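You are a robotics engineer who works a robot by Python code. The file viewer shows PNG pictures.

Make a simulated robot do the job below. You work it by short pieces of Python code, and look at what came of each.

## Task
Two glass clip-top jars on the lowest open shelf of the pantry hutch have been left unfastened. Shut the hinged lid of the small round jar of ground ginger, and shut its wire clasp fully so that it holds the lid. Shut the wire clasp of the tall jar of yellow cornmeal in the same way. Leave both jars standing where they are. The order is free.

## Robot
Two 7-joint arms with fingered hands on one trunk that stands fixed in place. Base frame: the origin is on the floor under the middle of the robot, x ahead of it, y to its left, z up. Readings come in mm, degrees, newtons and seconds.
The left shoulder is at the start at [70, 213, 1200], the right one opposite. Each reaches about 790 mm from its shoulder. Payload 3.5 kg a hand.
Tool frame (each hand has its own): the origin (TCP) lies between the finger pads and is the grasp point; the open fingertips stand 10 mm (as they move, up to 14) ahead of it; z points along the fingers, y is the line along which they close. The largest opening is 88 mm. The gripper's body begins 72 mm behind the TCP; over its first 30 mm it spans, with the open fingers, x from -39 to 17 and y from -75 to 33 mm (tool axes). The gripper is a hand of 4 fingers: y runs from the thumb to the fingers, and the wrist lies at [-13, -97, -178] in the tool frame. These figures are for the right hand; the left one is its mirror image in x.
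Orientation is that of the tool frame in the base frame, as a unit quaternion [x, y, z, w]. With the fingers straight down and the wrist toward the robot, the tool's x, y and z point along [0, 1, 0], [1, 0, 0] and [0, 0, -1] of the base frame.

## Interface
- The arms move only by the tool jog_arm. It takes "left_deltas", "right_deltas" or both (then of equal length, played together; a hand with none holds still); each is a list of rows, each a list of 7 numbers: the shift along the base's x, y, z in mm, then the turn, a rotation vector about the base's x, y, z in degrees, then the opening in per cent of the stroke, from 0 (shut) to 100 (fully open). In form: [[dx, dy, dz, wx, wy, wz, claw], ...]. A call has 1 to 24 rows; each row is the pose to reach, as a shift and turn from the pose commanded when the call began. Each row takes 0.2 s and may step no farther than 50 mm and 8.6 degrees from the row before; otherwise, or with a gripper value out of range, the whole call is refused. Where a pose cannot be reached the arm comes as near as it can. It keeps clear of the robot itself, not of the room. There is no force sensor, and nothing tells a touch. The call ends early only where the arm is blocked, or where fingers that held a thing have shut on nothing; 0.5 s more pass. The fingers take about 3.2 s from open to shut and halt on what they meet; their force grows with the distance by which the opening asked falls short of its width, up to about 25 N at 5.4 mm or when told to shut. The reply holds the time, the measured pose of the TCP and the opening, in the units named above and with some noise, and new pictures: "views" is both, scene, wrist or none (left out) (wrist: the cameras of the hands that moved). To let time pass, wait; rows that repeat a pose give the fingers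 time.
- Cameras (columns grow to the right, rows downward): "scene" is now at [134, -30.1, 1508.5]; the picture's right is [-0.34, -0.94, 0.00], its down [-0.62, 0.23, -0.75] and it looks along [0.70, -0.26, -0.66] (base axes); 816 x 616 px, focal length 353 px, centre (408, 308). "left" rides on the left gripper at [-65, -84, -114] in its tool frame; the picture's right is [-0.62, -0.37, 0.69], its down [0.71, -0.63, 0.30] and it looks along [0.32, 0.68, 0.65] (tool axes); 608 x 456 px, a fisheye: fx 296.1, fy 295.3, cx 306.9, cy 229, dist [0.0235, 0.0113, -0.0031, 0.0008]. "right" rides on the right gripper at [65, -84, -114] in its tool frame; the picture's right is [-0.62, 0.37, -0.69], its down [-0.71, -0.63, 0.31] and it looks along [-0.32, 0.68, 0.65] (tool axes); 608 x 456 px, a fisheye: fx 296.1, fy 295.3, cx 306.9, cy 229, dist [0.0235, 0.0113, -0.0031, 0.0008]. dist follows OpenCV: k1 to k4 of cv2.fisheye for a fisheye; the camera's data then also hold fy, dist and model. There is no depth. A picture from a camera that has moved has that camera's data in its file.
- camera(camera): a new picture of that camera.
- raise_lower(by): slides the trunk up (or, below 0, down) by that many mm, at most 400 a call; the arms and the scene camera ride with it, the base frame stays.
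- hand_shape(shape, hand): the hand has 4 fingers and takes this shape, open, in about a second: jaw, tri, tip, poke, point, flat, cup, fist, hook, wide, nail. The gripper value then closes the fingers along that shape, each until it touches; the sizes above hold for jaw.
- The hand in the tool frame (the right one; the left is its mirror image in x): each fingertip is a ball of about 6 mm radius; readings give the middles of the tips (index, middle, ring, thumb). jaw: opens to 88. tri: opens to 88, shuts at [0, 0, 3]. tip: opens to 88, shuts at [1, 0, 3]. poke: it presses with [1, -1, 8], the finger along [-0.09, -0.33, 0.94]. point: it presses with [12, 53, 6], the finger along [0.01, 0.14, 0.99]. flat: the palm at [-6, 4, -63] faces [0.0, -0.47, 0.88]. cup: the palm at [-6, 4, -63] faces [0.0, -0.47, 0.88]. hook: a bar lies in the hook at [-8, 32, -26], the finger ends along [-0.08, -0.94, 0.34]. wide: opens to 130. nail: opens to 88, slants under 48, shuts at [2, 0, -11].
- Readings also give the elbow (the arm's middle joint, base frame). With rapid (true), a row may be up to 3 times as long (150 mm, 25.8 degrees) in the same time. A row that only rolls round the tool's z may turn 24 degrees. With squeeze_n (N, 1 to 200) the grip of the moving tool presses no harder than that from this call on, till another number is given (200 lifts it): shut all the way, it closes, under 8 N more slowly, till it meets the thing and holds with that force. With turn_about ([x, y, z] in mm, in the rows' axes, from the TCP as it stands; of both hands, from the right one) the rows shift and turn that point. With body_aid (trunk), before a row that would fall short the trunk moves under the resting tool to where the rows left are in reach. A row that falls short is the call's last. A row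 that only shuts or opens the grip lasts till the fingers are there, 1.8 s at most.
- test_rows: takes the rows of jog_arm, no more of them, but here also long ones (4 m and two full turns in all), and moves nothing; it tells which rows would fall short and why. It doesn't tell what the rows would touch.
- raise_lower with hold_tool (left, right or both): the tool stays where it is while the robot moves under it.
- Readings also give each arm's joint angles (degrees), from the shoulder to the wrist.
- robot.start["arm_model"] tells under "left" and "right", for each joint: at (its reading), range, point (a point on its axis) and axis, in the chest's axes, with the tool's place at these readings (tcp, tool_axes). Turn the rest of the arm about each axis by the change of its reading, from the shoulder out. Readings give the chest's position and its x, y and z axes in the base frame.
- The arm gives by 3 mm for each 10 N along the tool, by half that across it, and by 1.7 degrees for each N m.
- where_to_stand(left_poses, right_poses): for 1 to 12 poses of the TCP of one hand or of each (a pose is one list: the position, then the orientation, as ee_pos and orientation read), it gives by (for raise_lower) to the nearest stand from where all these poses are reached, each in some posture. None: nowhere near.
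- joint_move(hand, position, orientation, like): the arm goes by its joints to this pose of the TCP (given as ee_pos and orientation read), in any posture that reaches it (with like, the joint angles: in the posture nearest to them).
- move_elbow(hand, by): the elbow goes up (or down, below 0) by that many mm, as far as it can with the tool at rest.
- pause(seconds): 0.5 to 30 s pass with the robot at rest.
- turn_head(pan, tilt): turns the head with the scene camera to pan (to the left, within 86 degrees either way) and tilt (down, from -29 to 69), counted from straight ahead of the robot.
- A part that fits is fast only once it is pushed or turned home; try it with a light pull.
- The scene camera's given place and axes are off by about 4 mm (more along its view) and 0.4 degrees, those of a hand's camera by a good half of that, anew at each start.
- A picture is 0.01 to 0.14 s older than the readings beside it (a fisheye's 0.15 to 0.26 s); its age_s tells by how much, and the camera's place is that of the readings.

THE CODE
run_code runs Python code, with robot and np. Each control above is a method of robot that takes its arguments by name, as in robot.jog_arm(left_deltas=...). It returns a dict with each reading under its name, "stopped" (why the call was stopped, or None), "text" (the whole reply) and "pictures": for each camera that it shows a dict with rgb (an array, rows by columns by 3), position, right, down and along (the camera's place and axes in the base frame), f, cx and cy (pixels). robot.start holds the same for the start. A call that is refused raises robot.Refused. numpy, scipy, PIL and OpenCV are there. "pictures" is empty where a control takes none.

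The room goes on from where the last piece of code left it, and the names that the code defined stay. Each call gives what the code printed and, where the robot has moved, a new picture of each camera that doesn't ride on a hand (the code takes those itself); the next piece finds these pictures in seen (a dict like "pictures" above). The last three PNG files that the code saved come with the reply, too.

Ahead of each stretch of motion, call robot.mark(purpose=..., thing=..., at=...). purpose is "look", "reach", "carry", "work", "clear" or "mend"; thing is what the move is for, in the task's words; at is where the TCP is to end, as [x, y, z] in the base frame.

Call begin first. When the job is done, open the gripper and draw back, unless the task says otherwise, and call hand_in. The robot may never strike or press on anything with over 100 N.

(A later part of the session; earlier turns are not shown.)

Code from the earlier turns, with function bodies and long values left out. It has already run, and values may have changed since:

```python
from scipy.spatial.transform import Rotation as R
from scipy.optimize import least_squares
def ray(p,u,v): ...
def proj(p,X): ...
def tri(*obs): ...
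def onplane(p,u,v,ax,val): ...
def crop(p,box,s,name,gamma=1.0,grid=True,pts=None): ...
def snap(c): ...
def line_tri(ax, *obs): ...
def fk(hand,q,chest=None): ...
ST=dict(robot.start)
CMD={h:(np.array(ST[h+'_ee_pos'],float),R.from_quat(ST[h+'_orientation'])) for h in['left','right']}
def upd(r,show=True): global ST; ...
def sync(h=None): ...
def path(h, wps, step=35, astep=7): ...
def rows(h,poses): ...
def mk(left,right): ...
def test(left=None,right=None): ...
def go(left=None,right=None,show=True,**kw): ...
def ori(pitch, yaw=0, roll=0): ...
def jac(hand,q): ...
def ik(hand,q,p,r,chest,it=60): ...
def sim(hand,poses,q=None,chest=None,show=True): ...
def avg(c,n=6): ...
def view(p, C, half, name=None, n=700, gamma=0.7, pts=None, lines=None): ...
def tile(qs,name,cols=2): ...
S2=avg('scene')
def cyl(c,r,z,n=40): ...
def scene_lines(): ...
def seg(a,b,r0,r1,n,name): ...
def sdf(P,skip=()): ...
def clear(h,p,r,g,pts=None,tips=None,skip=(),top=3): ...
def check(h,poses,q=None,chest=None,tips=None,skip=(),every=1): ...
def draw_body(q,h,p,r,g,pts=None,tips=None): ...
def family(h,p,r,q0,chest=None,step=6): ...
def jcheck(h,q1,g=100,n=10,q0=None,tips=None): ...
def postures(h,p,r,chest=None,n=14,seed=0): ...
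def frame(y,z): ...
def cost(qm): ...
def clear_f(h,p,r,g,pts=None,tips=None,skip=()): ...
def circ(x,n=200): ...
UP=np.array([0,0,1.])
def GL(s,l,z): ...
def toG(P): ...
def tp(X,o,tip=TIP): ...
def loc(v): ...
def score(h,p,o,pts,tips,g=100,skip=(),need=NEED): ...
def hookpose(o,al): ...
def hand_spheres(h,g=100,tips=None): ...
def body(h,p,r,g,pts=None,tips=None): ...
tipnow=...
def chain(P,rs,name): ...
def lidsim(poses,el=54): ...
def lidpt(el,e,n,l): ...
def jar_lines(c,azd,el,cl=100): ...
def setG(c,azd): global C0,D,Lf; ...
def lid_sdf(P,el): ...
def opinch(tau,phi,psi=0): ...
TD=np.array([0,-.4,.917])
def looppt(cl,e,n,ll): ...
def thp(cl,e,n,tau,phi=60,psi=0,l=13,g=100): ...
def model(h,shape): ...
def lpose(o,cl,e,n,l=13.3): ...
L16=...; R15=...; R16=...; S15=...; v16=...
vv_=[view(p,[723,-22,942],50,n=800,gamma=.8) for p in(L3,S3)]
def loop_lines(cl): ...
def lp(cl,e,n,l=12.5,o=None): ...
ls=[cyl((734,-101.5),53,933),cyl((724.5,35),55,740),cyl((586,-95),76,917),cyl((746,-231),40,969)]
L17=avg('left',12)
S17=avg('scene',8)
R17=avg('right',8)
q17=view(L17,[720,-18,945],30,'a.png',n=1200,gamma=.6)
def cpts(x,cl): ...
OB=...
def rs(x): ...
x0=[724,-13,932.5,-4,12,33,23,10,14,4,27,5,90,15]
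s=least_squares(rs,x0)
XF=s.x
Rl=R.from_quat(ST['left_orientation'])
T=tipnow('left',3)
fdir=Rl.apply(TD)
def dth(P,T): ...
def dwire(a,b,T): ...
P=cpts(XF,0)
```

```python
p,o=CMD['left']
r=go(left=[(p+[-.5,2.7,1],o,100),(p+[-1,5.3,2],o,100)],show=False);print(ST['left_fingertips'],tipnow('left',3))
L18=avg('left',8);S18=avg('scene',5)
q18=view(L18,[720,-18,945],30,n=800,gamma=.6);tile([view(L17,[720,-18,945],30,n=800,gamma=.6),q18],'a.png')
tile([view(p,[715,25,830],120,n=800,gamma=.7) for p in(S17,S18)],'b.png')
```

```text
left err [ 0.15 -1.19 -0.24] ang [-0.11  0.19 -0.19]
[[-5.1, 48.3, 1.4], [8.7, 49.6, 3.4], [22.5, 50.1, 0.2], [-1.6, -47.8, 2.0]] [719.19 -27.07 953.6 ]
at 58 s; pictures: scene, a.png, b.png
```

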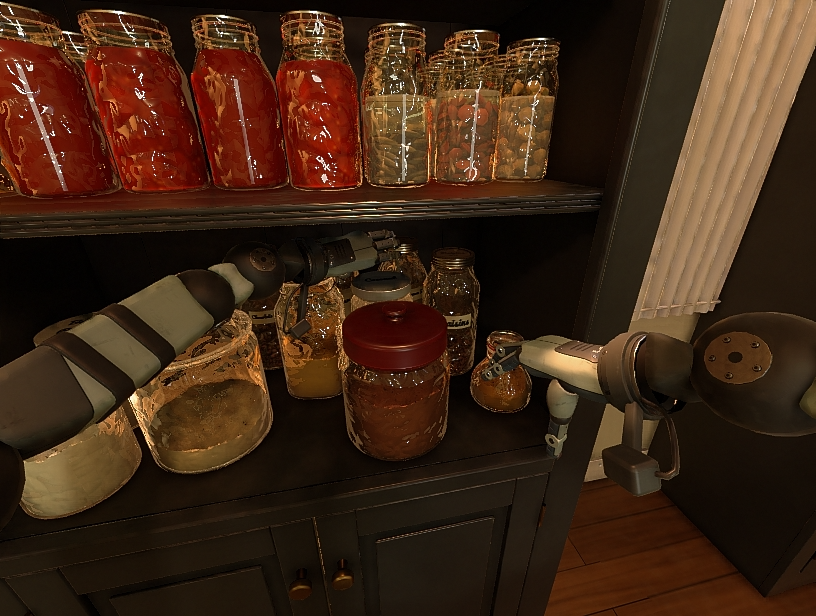

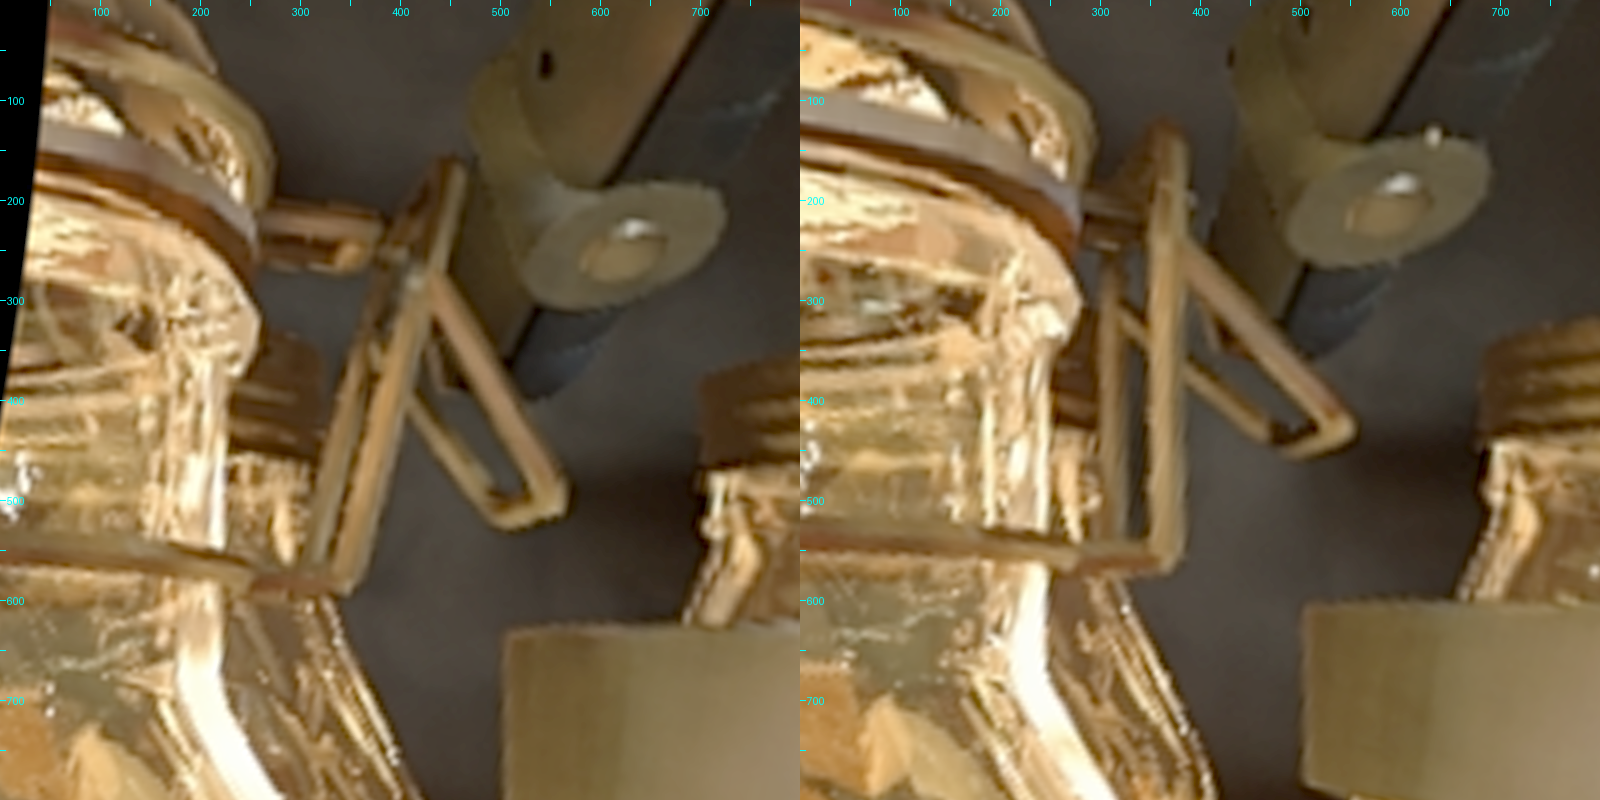

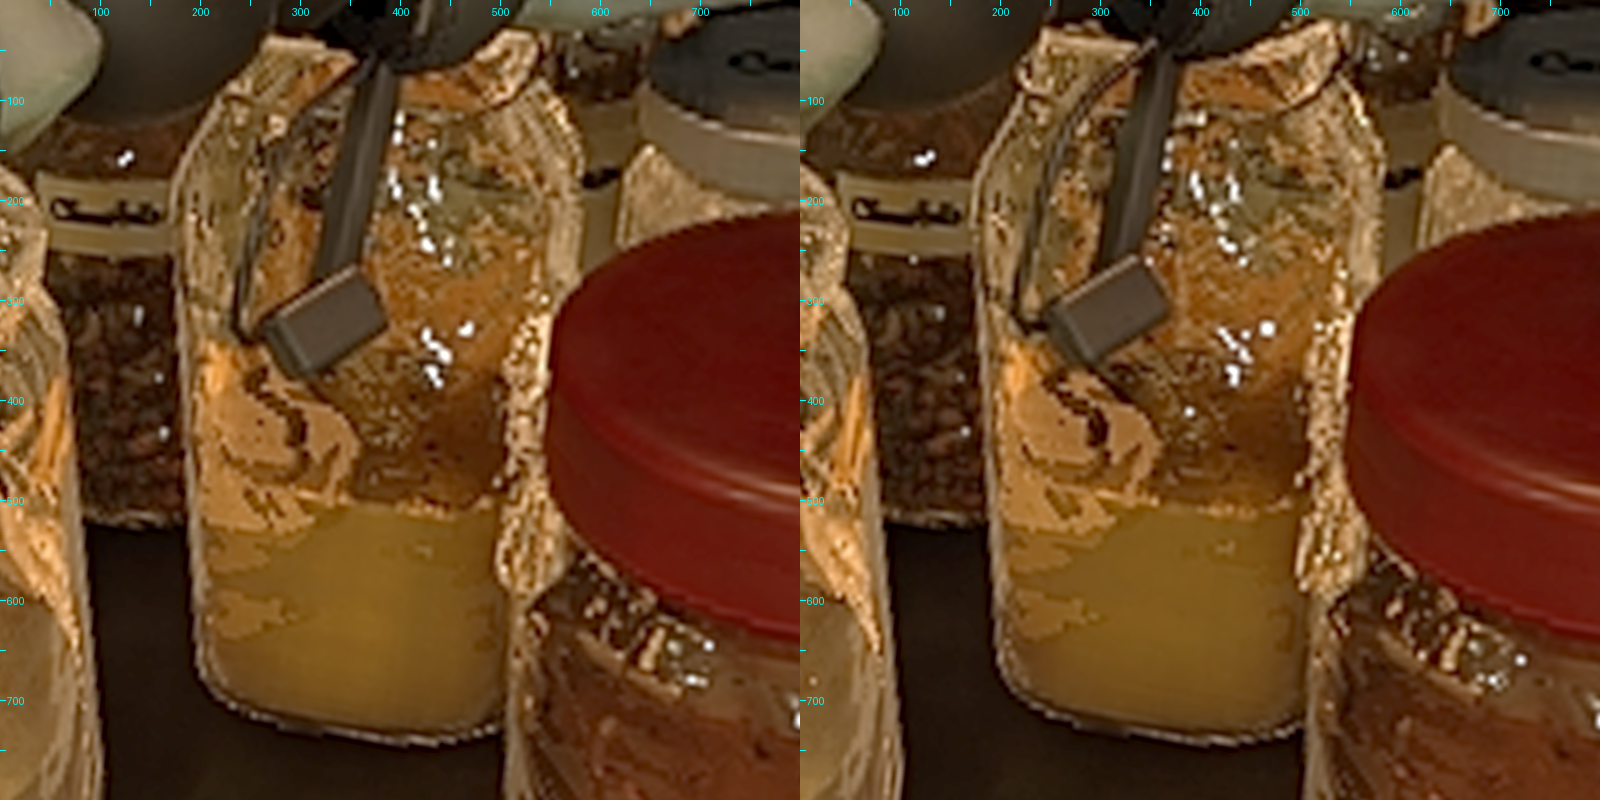

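```python
p,o=CMD['left']
pl=path('left',[(p+[-10,-5,5],o,100),(p+[-34,-6,8],o,100)],step=13)
check('left',pl)
robot.mark(purpose='clear',thing='cornmeal jar',at=[395,20,900])
r=go(left=pl,show=False);print(ST['left_fingertips'],tipnow('left',3))
L19=avg('left',10)
q19=view(L19,[720,-18,945],30,n=800,gamma=.6);tile([q19,view(L19,[720,-18,945],30,n=800,gamma=.6,lines=[[(712,y,925),(712,y,970)] for y in(-8,-18)])],'a.png')
crop(L19,(0,0,608,456),2,'b.png',.7)
pl=path('left',[((635,-25,978),ori(50,-36,30),100),((560,30,960),ori(45,-18),100),((390,15,900),ori(22,-30),100)],step=32,astep=7.5)
check('left',pl);t=test(pl,None)
```

```text
[699 -74 978] [128   6  46  53 -17 -16 -96] e 0 elb [315 222 988] [(14, 'cornneck', 'thumb'), (22, 'shelf2', 'wrist'), (28, 'grey', 'thumb')]
[687 -74 980] [131   8  46  58 -17 -14 -97] e 0 elb [307 230 998] [(18, 'cornneck', 'thumb'), (21, 'shelf2', 'wrist'), (32, 'grey', 'thumb')]
[675 -75 981] [133   9  46  63 -16 -11 -97] e 0 elb [ 299  237 1008] [(19, 'shelf2', 'wrist'), (23, 'cornneck', 'thumb'), (36, 'redlid', 'cam')]
left err [-0.05 -1.19 -0.34] ang [0.04 0.28 0.02]
[[-5.1, 48.3, 1.4], [8.7, 49.6, 3.4], [22.5, 50.1, 0.2], [0.3, -50.4, 0.9]] [685.15 -29.78 962.7 ]
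[667 -65 981] [135  12  49  70 -10  -6 -94] e 0 elb [ 292  254 1013] [(21, 'shelf2', 'wrist'), (24, 'cornneck', 'thumb'), (39, 'redlid', 'cam')]
[659 -55 980] [137  15  51  75  -6  -1 -89] e 0 elb [ 283  266 1020] [(22, 'shelf2', 'wrist'), (28, 'cornneck', 'thumb'), (41, 'corn2', 'thumb')]
[651 -45 979] [138  17  52  80  -2   4 -83] e 0 elb [ 275  276 1026] [(22, 'shelf2', 'wrist'), (34, 'cornneck', 'thumb'), (41, 'redlid', 'thumb')]
[643 -35 979] [140  19  53  84   3   7 -77] e 0 elb [ 267  284 1030] [(23, 'shelf2', 'wrist'), (38, 'redlid', 'thumb'), (43, 'cornneck', 'thumb')]
[635 -25 978] [142  20  55  87   8  11 -70] e 0 elb [ 259  292 1035] [(25, 'shelf2', 'wrist'), (37, 'redlid', 'thumb'), (46, 'redlid2', 'thumb')]
[620 -14 974] [144  22  56  93  14  15 -62] e 0 elb [ 249  303 1039] [(32, 'shelf2', 'wrist'), (36, 'redlid', 'thumb'), (46, 'redlid2', 'thumb')]
[605  -3 971] [146  24  58  98  20  19 -53] e 0 elb [ 240  311 1043] [(35, 'shelf2', 'wrist'), (39, 'redlid', 'thumb'), (50, 'redlid2', 'thumb')]
[590   8 967] [148  26  60 102  27  22 -44] e 0 elb [ 230  318 1047] [(40, 'shelf2', 'wrist'), (45, 'redlid', 'thumb'), (57, 'redlid2', 'thumb')]
[575  19 964] [149  27  61 106  34  23 -33] e 0 elb [ 221  322 1051] [(47, 'shelf2', 'wrist'), (54, 'redlid', 'thumb'), (64, 'red', 'thumb')]
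[560  30 960] [151  27  63 109  41  23 -23] e 0 elb [ 212  325 1055] [(53, 'shelf2', 'palm'), (65, 'redlid', 'thumb'), (72, 'red', 'thumb')]
[532  28 950] [154  29  64 113  44  19 -20] e 0 elb [ 200  332 1059] [(62, 'shelf2', 'palm'), (65, 'redlid', 'finger'), (65, 'redlid2', 'finger')]
[503  25 940] [156  30  66 117  46  14 -18] e 0 elb [ 188  337 1062] [(55, 'redlid', 'finger'), (59, 'redlid2', 'finger'), (71, 'shelf2', 'palm')]
[475  22 930] [158  31  68 120  48   9 -16] e 0 elb [ 177  342 1065] [(53, 'redlid', 'finger'), (60, 'redlid2', 'finger'), (79, 'red', 'finger')]
[447  20 920] [160  32  69 123  49   4 -14] e 0 elb [ 167  346 1067] [(59, 'redlid', 'finger'), (70, 'redlid2', 'finger'), (77, 'red', 'finger')]
[418  18 910] [162  33  71 126  50  -1 -12] e 0 elb [ 158  350 1068] [(74, 'redlid', 'finger'), (76, 'wall', 'forearm'), (83, 'red', 'finger')]
[390  15 900] [164  34  73 129  50  -6  -9] e 0 elb [ 150  352 1070] [(74, 'wall', 'forearm'), (95, 'red', 'finger'), (95, 'redlid', 'finger')]
every row is in reach
left fingertips at the last pose, as now bent (base frame): [[427.0, -13.0, 917.0], [435.0, -2.0, 916.0], [441.0, 11.0, 919.0], [350.0, 37.0, 880.0]]
at 59 s; pictures: scene, a.png, b.png
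```

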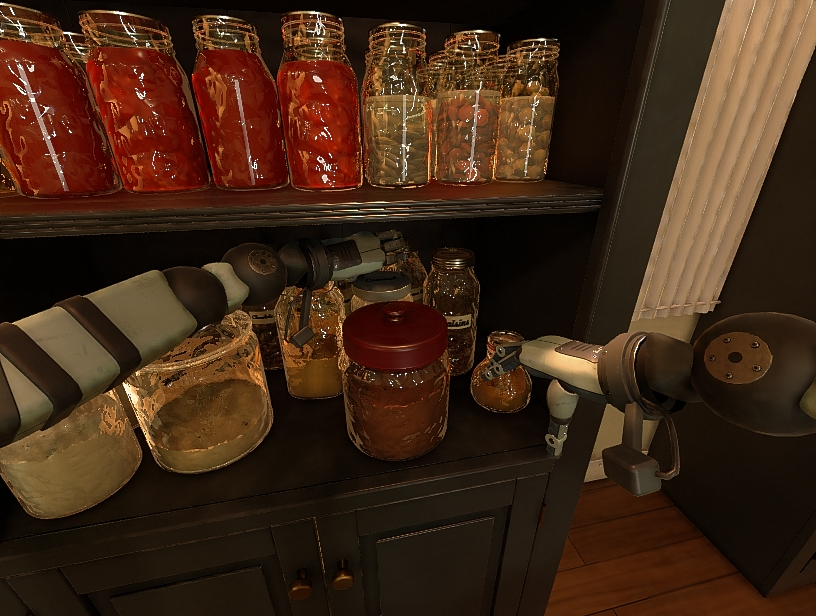

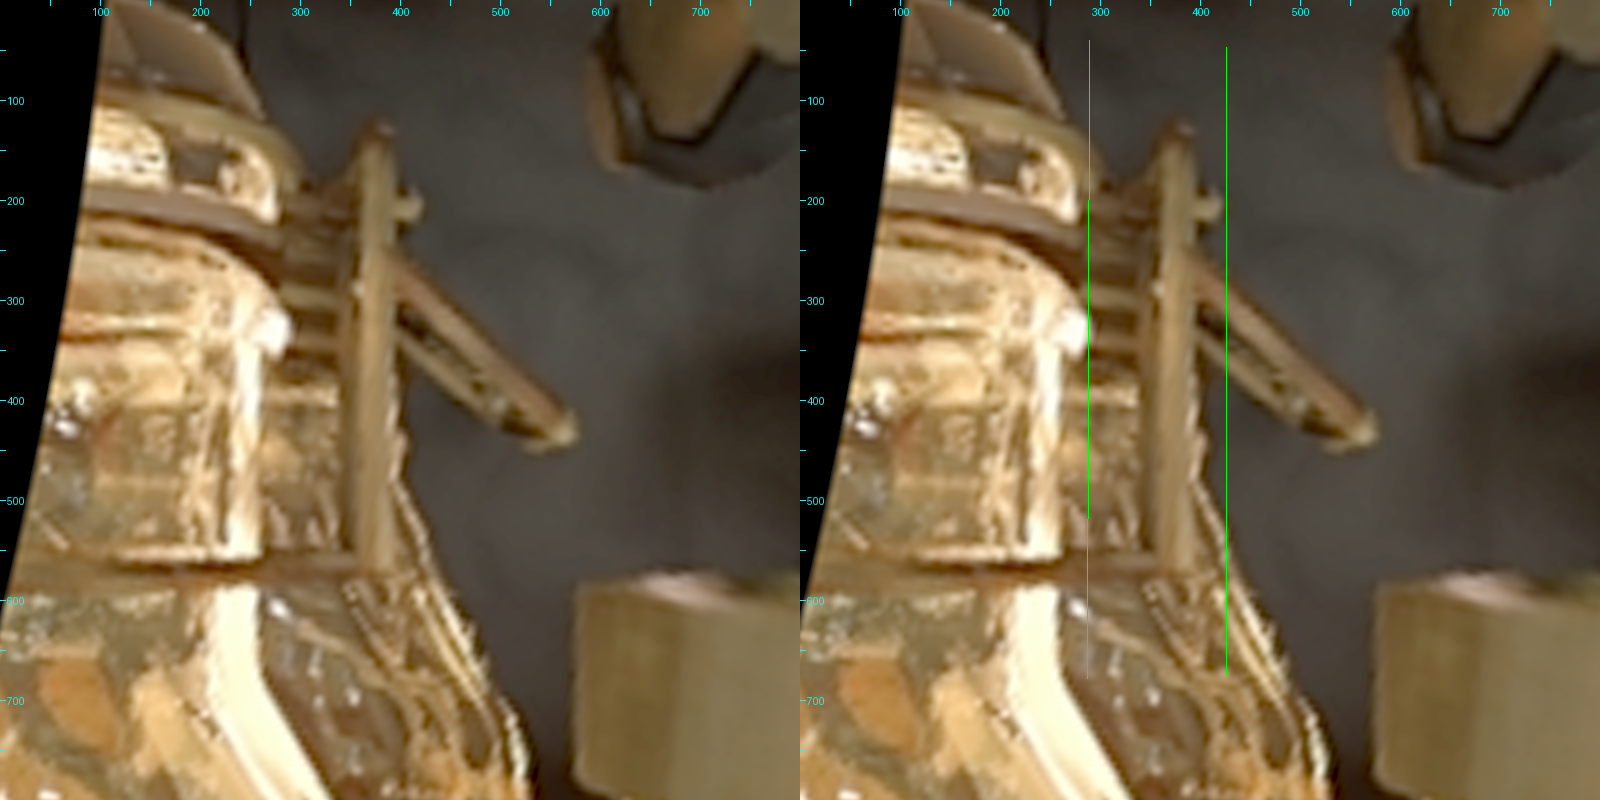

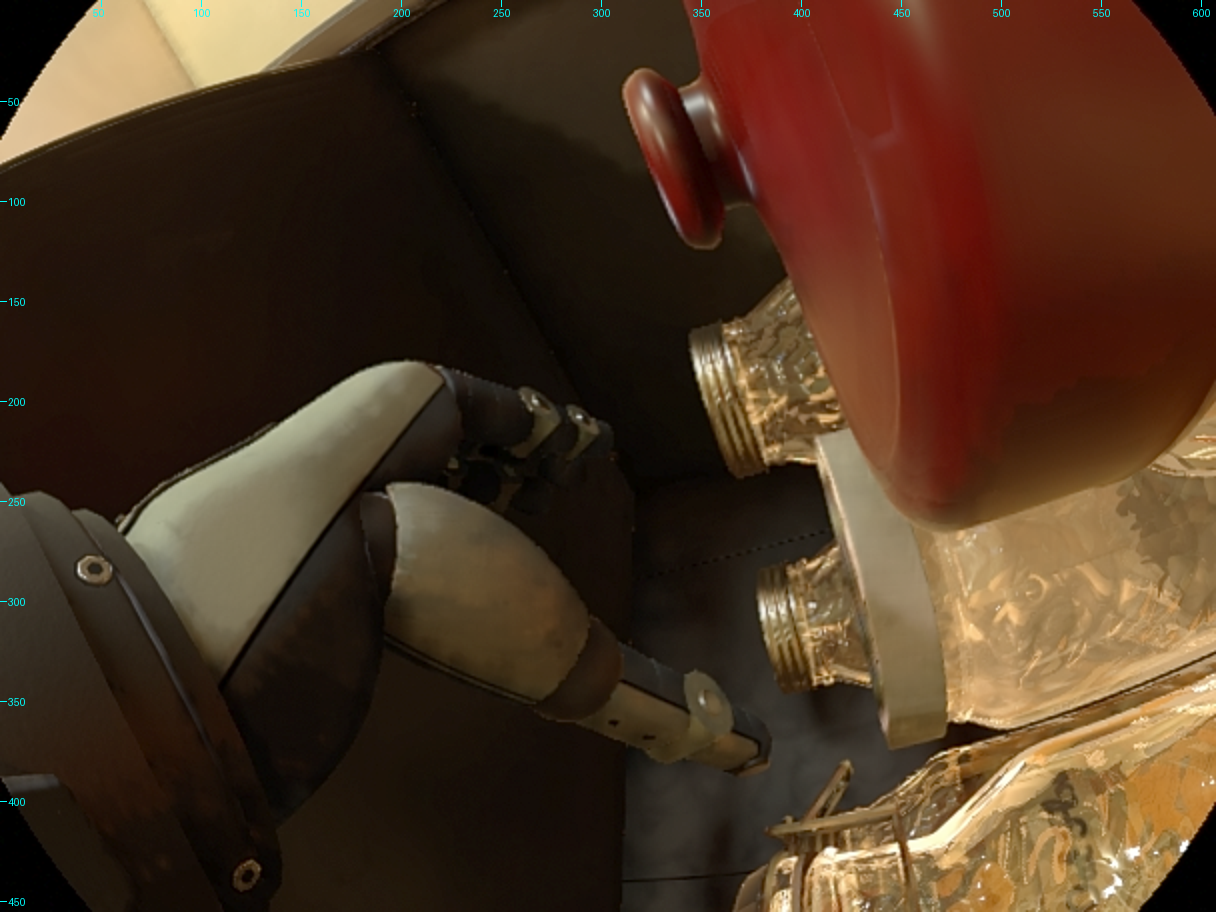

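```python
r=go(left=pl)
L20=avg('left',10);S20=avg('scene',8);R20=avg('right',8)
tile([view(L20,[600,-288,825],70,n=700),view(S20,[720,5,935],80,n=700),view(R20,[720,5,945],70,n=700),view(S20,[605,-285,815],80,n=700)],'a.png')
tile([view(p,[660,0,860],400,n=800,gamma=.65) for p in(S2,S20)],'b.png')
```

```text
stopped: None
  time_s 62.9
  left_ee_pos [389.7, 14.7, 899.7]
  left_orientation [0.85, 0.49, 0.095, 0.167]
  left_width 86.8
  left_joint angles [155.3, 35.1, 84.8, 128.4, 59.7, -4.5, -10.7]
  left_elbow [179.8, 361.3, 1055.9]
  right_ee_pos [410.2, -193.8, 894.7]
  right_orientation [0.563, 0.807, 0.144, 0.102]
  right_width 85.6
  right_joint angles [166.5, 62.5, 69.8, 130.3, 66.9, -12.6, -32.2]
  right_elbow [117.5, -460.2, 975.2]
  chest position [1.5, -0.9, 820.0]
left err [-0.3 -0.3 -0.3] ang [-0.19 -0.08 -0.1 ]
at 63 s; pictures: scene, a.png, b.png
```

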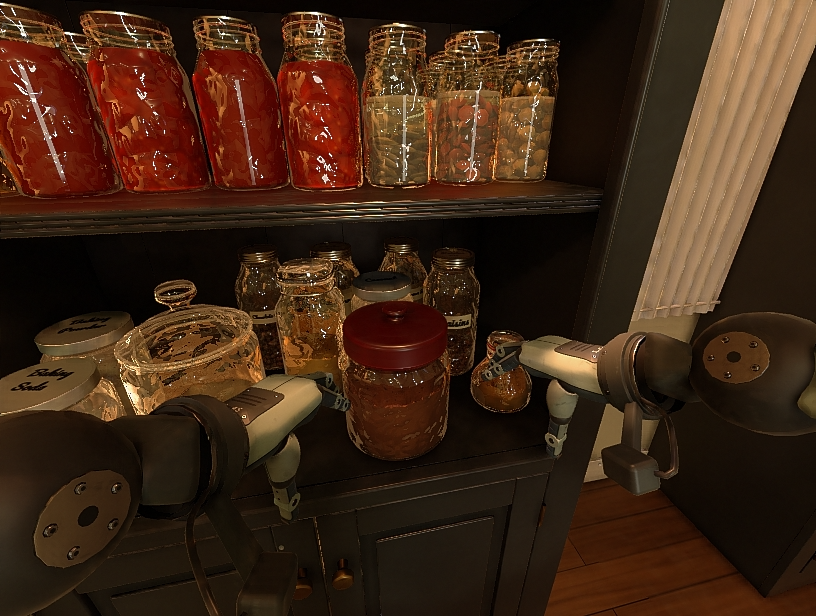

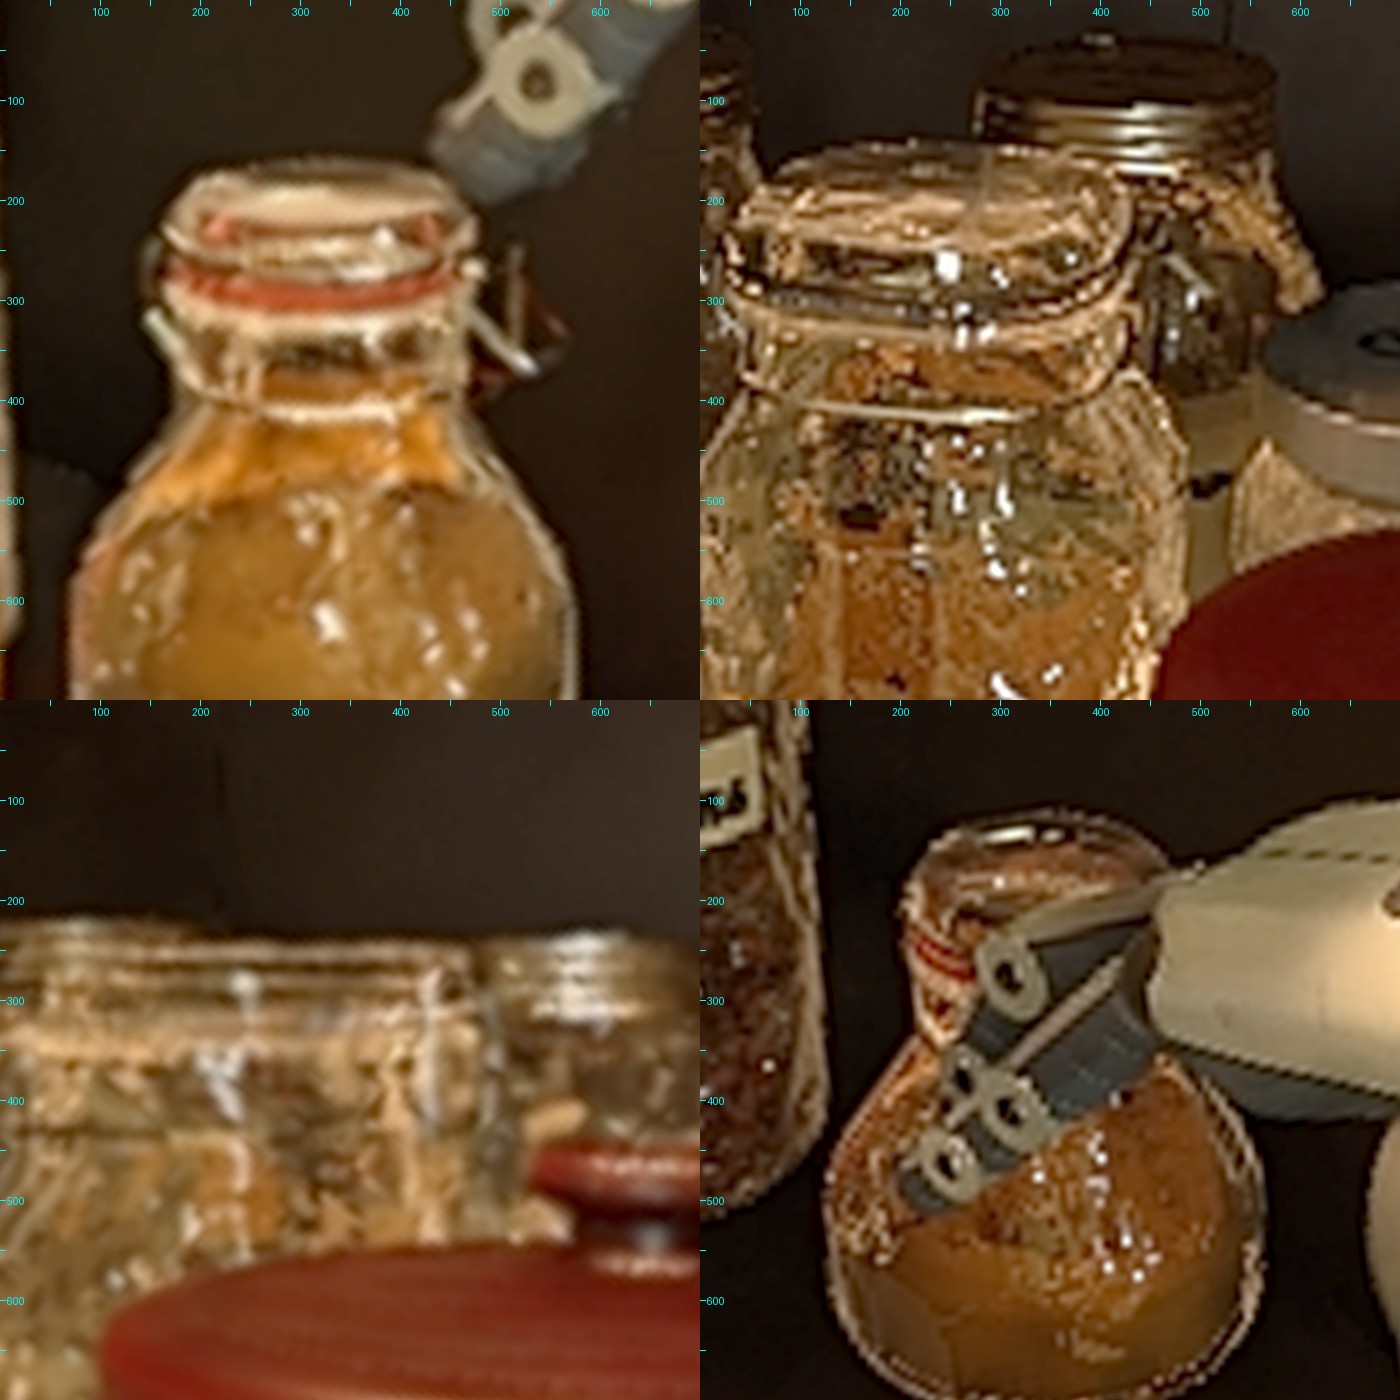

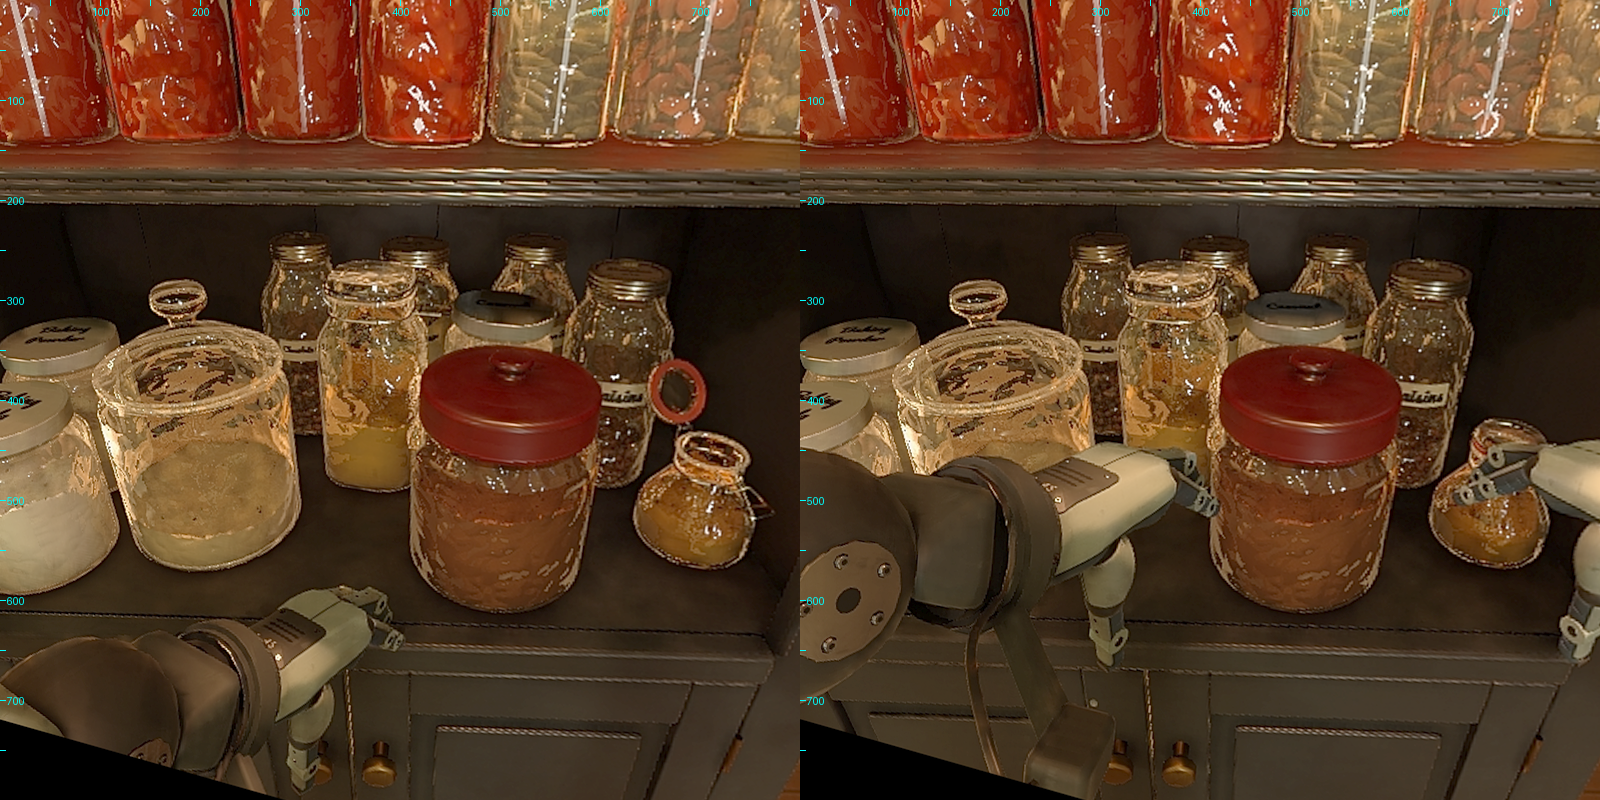

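Request:
hand_in()

```text
Handed in.
```

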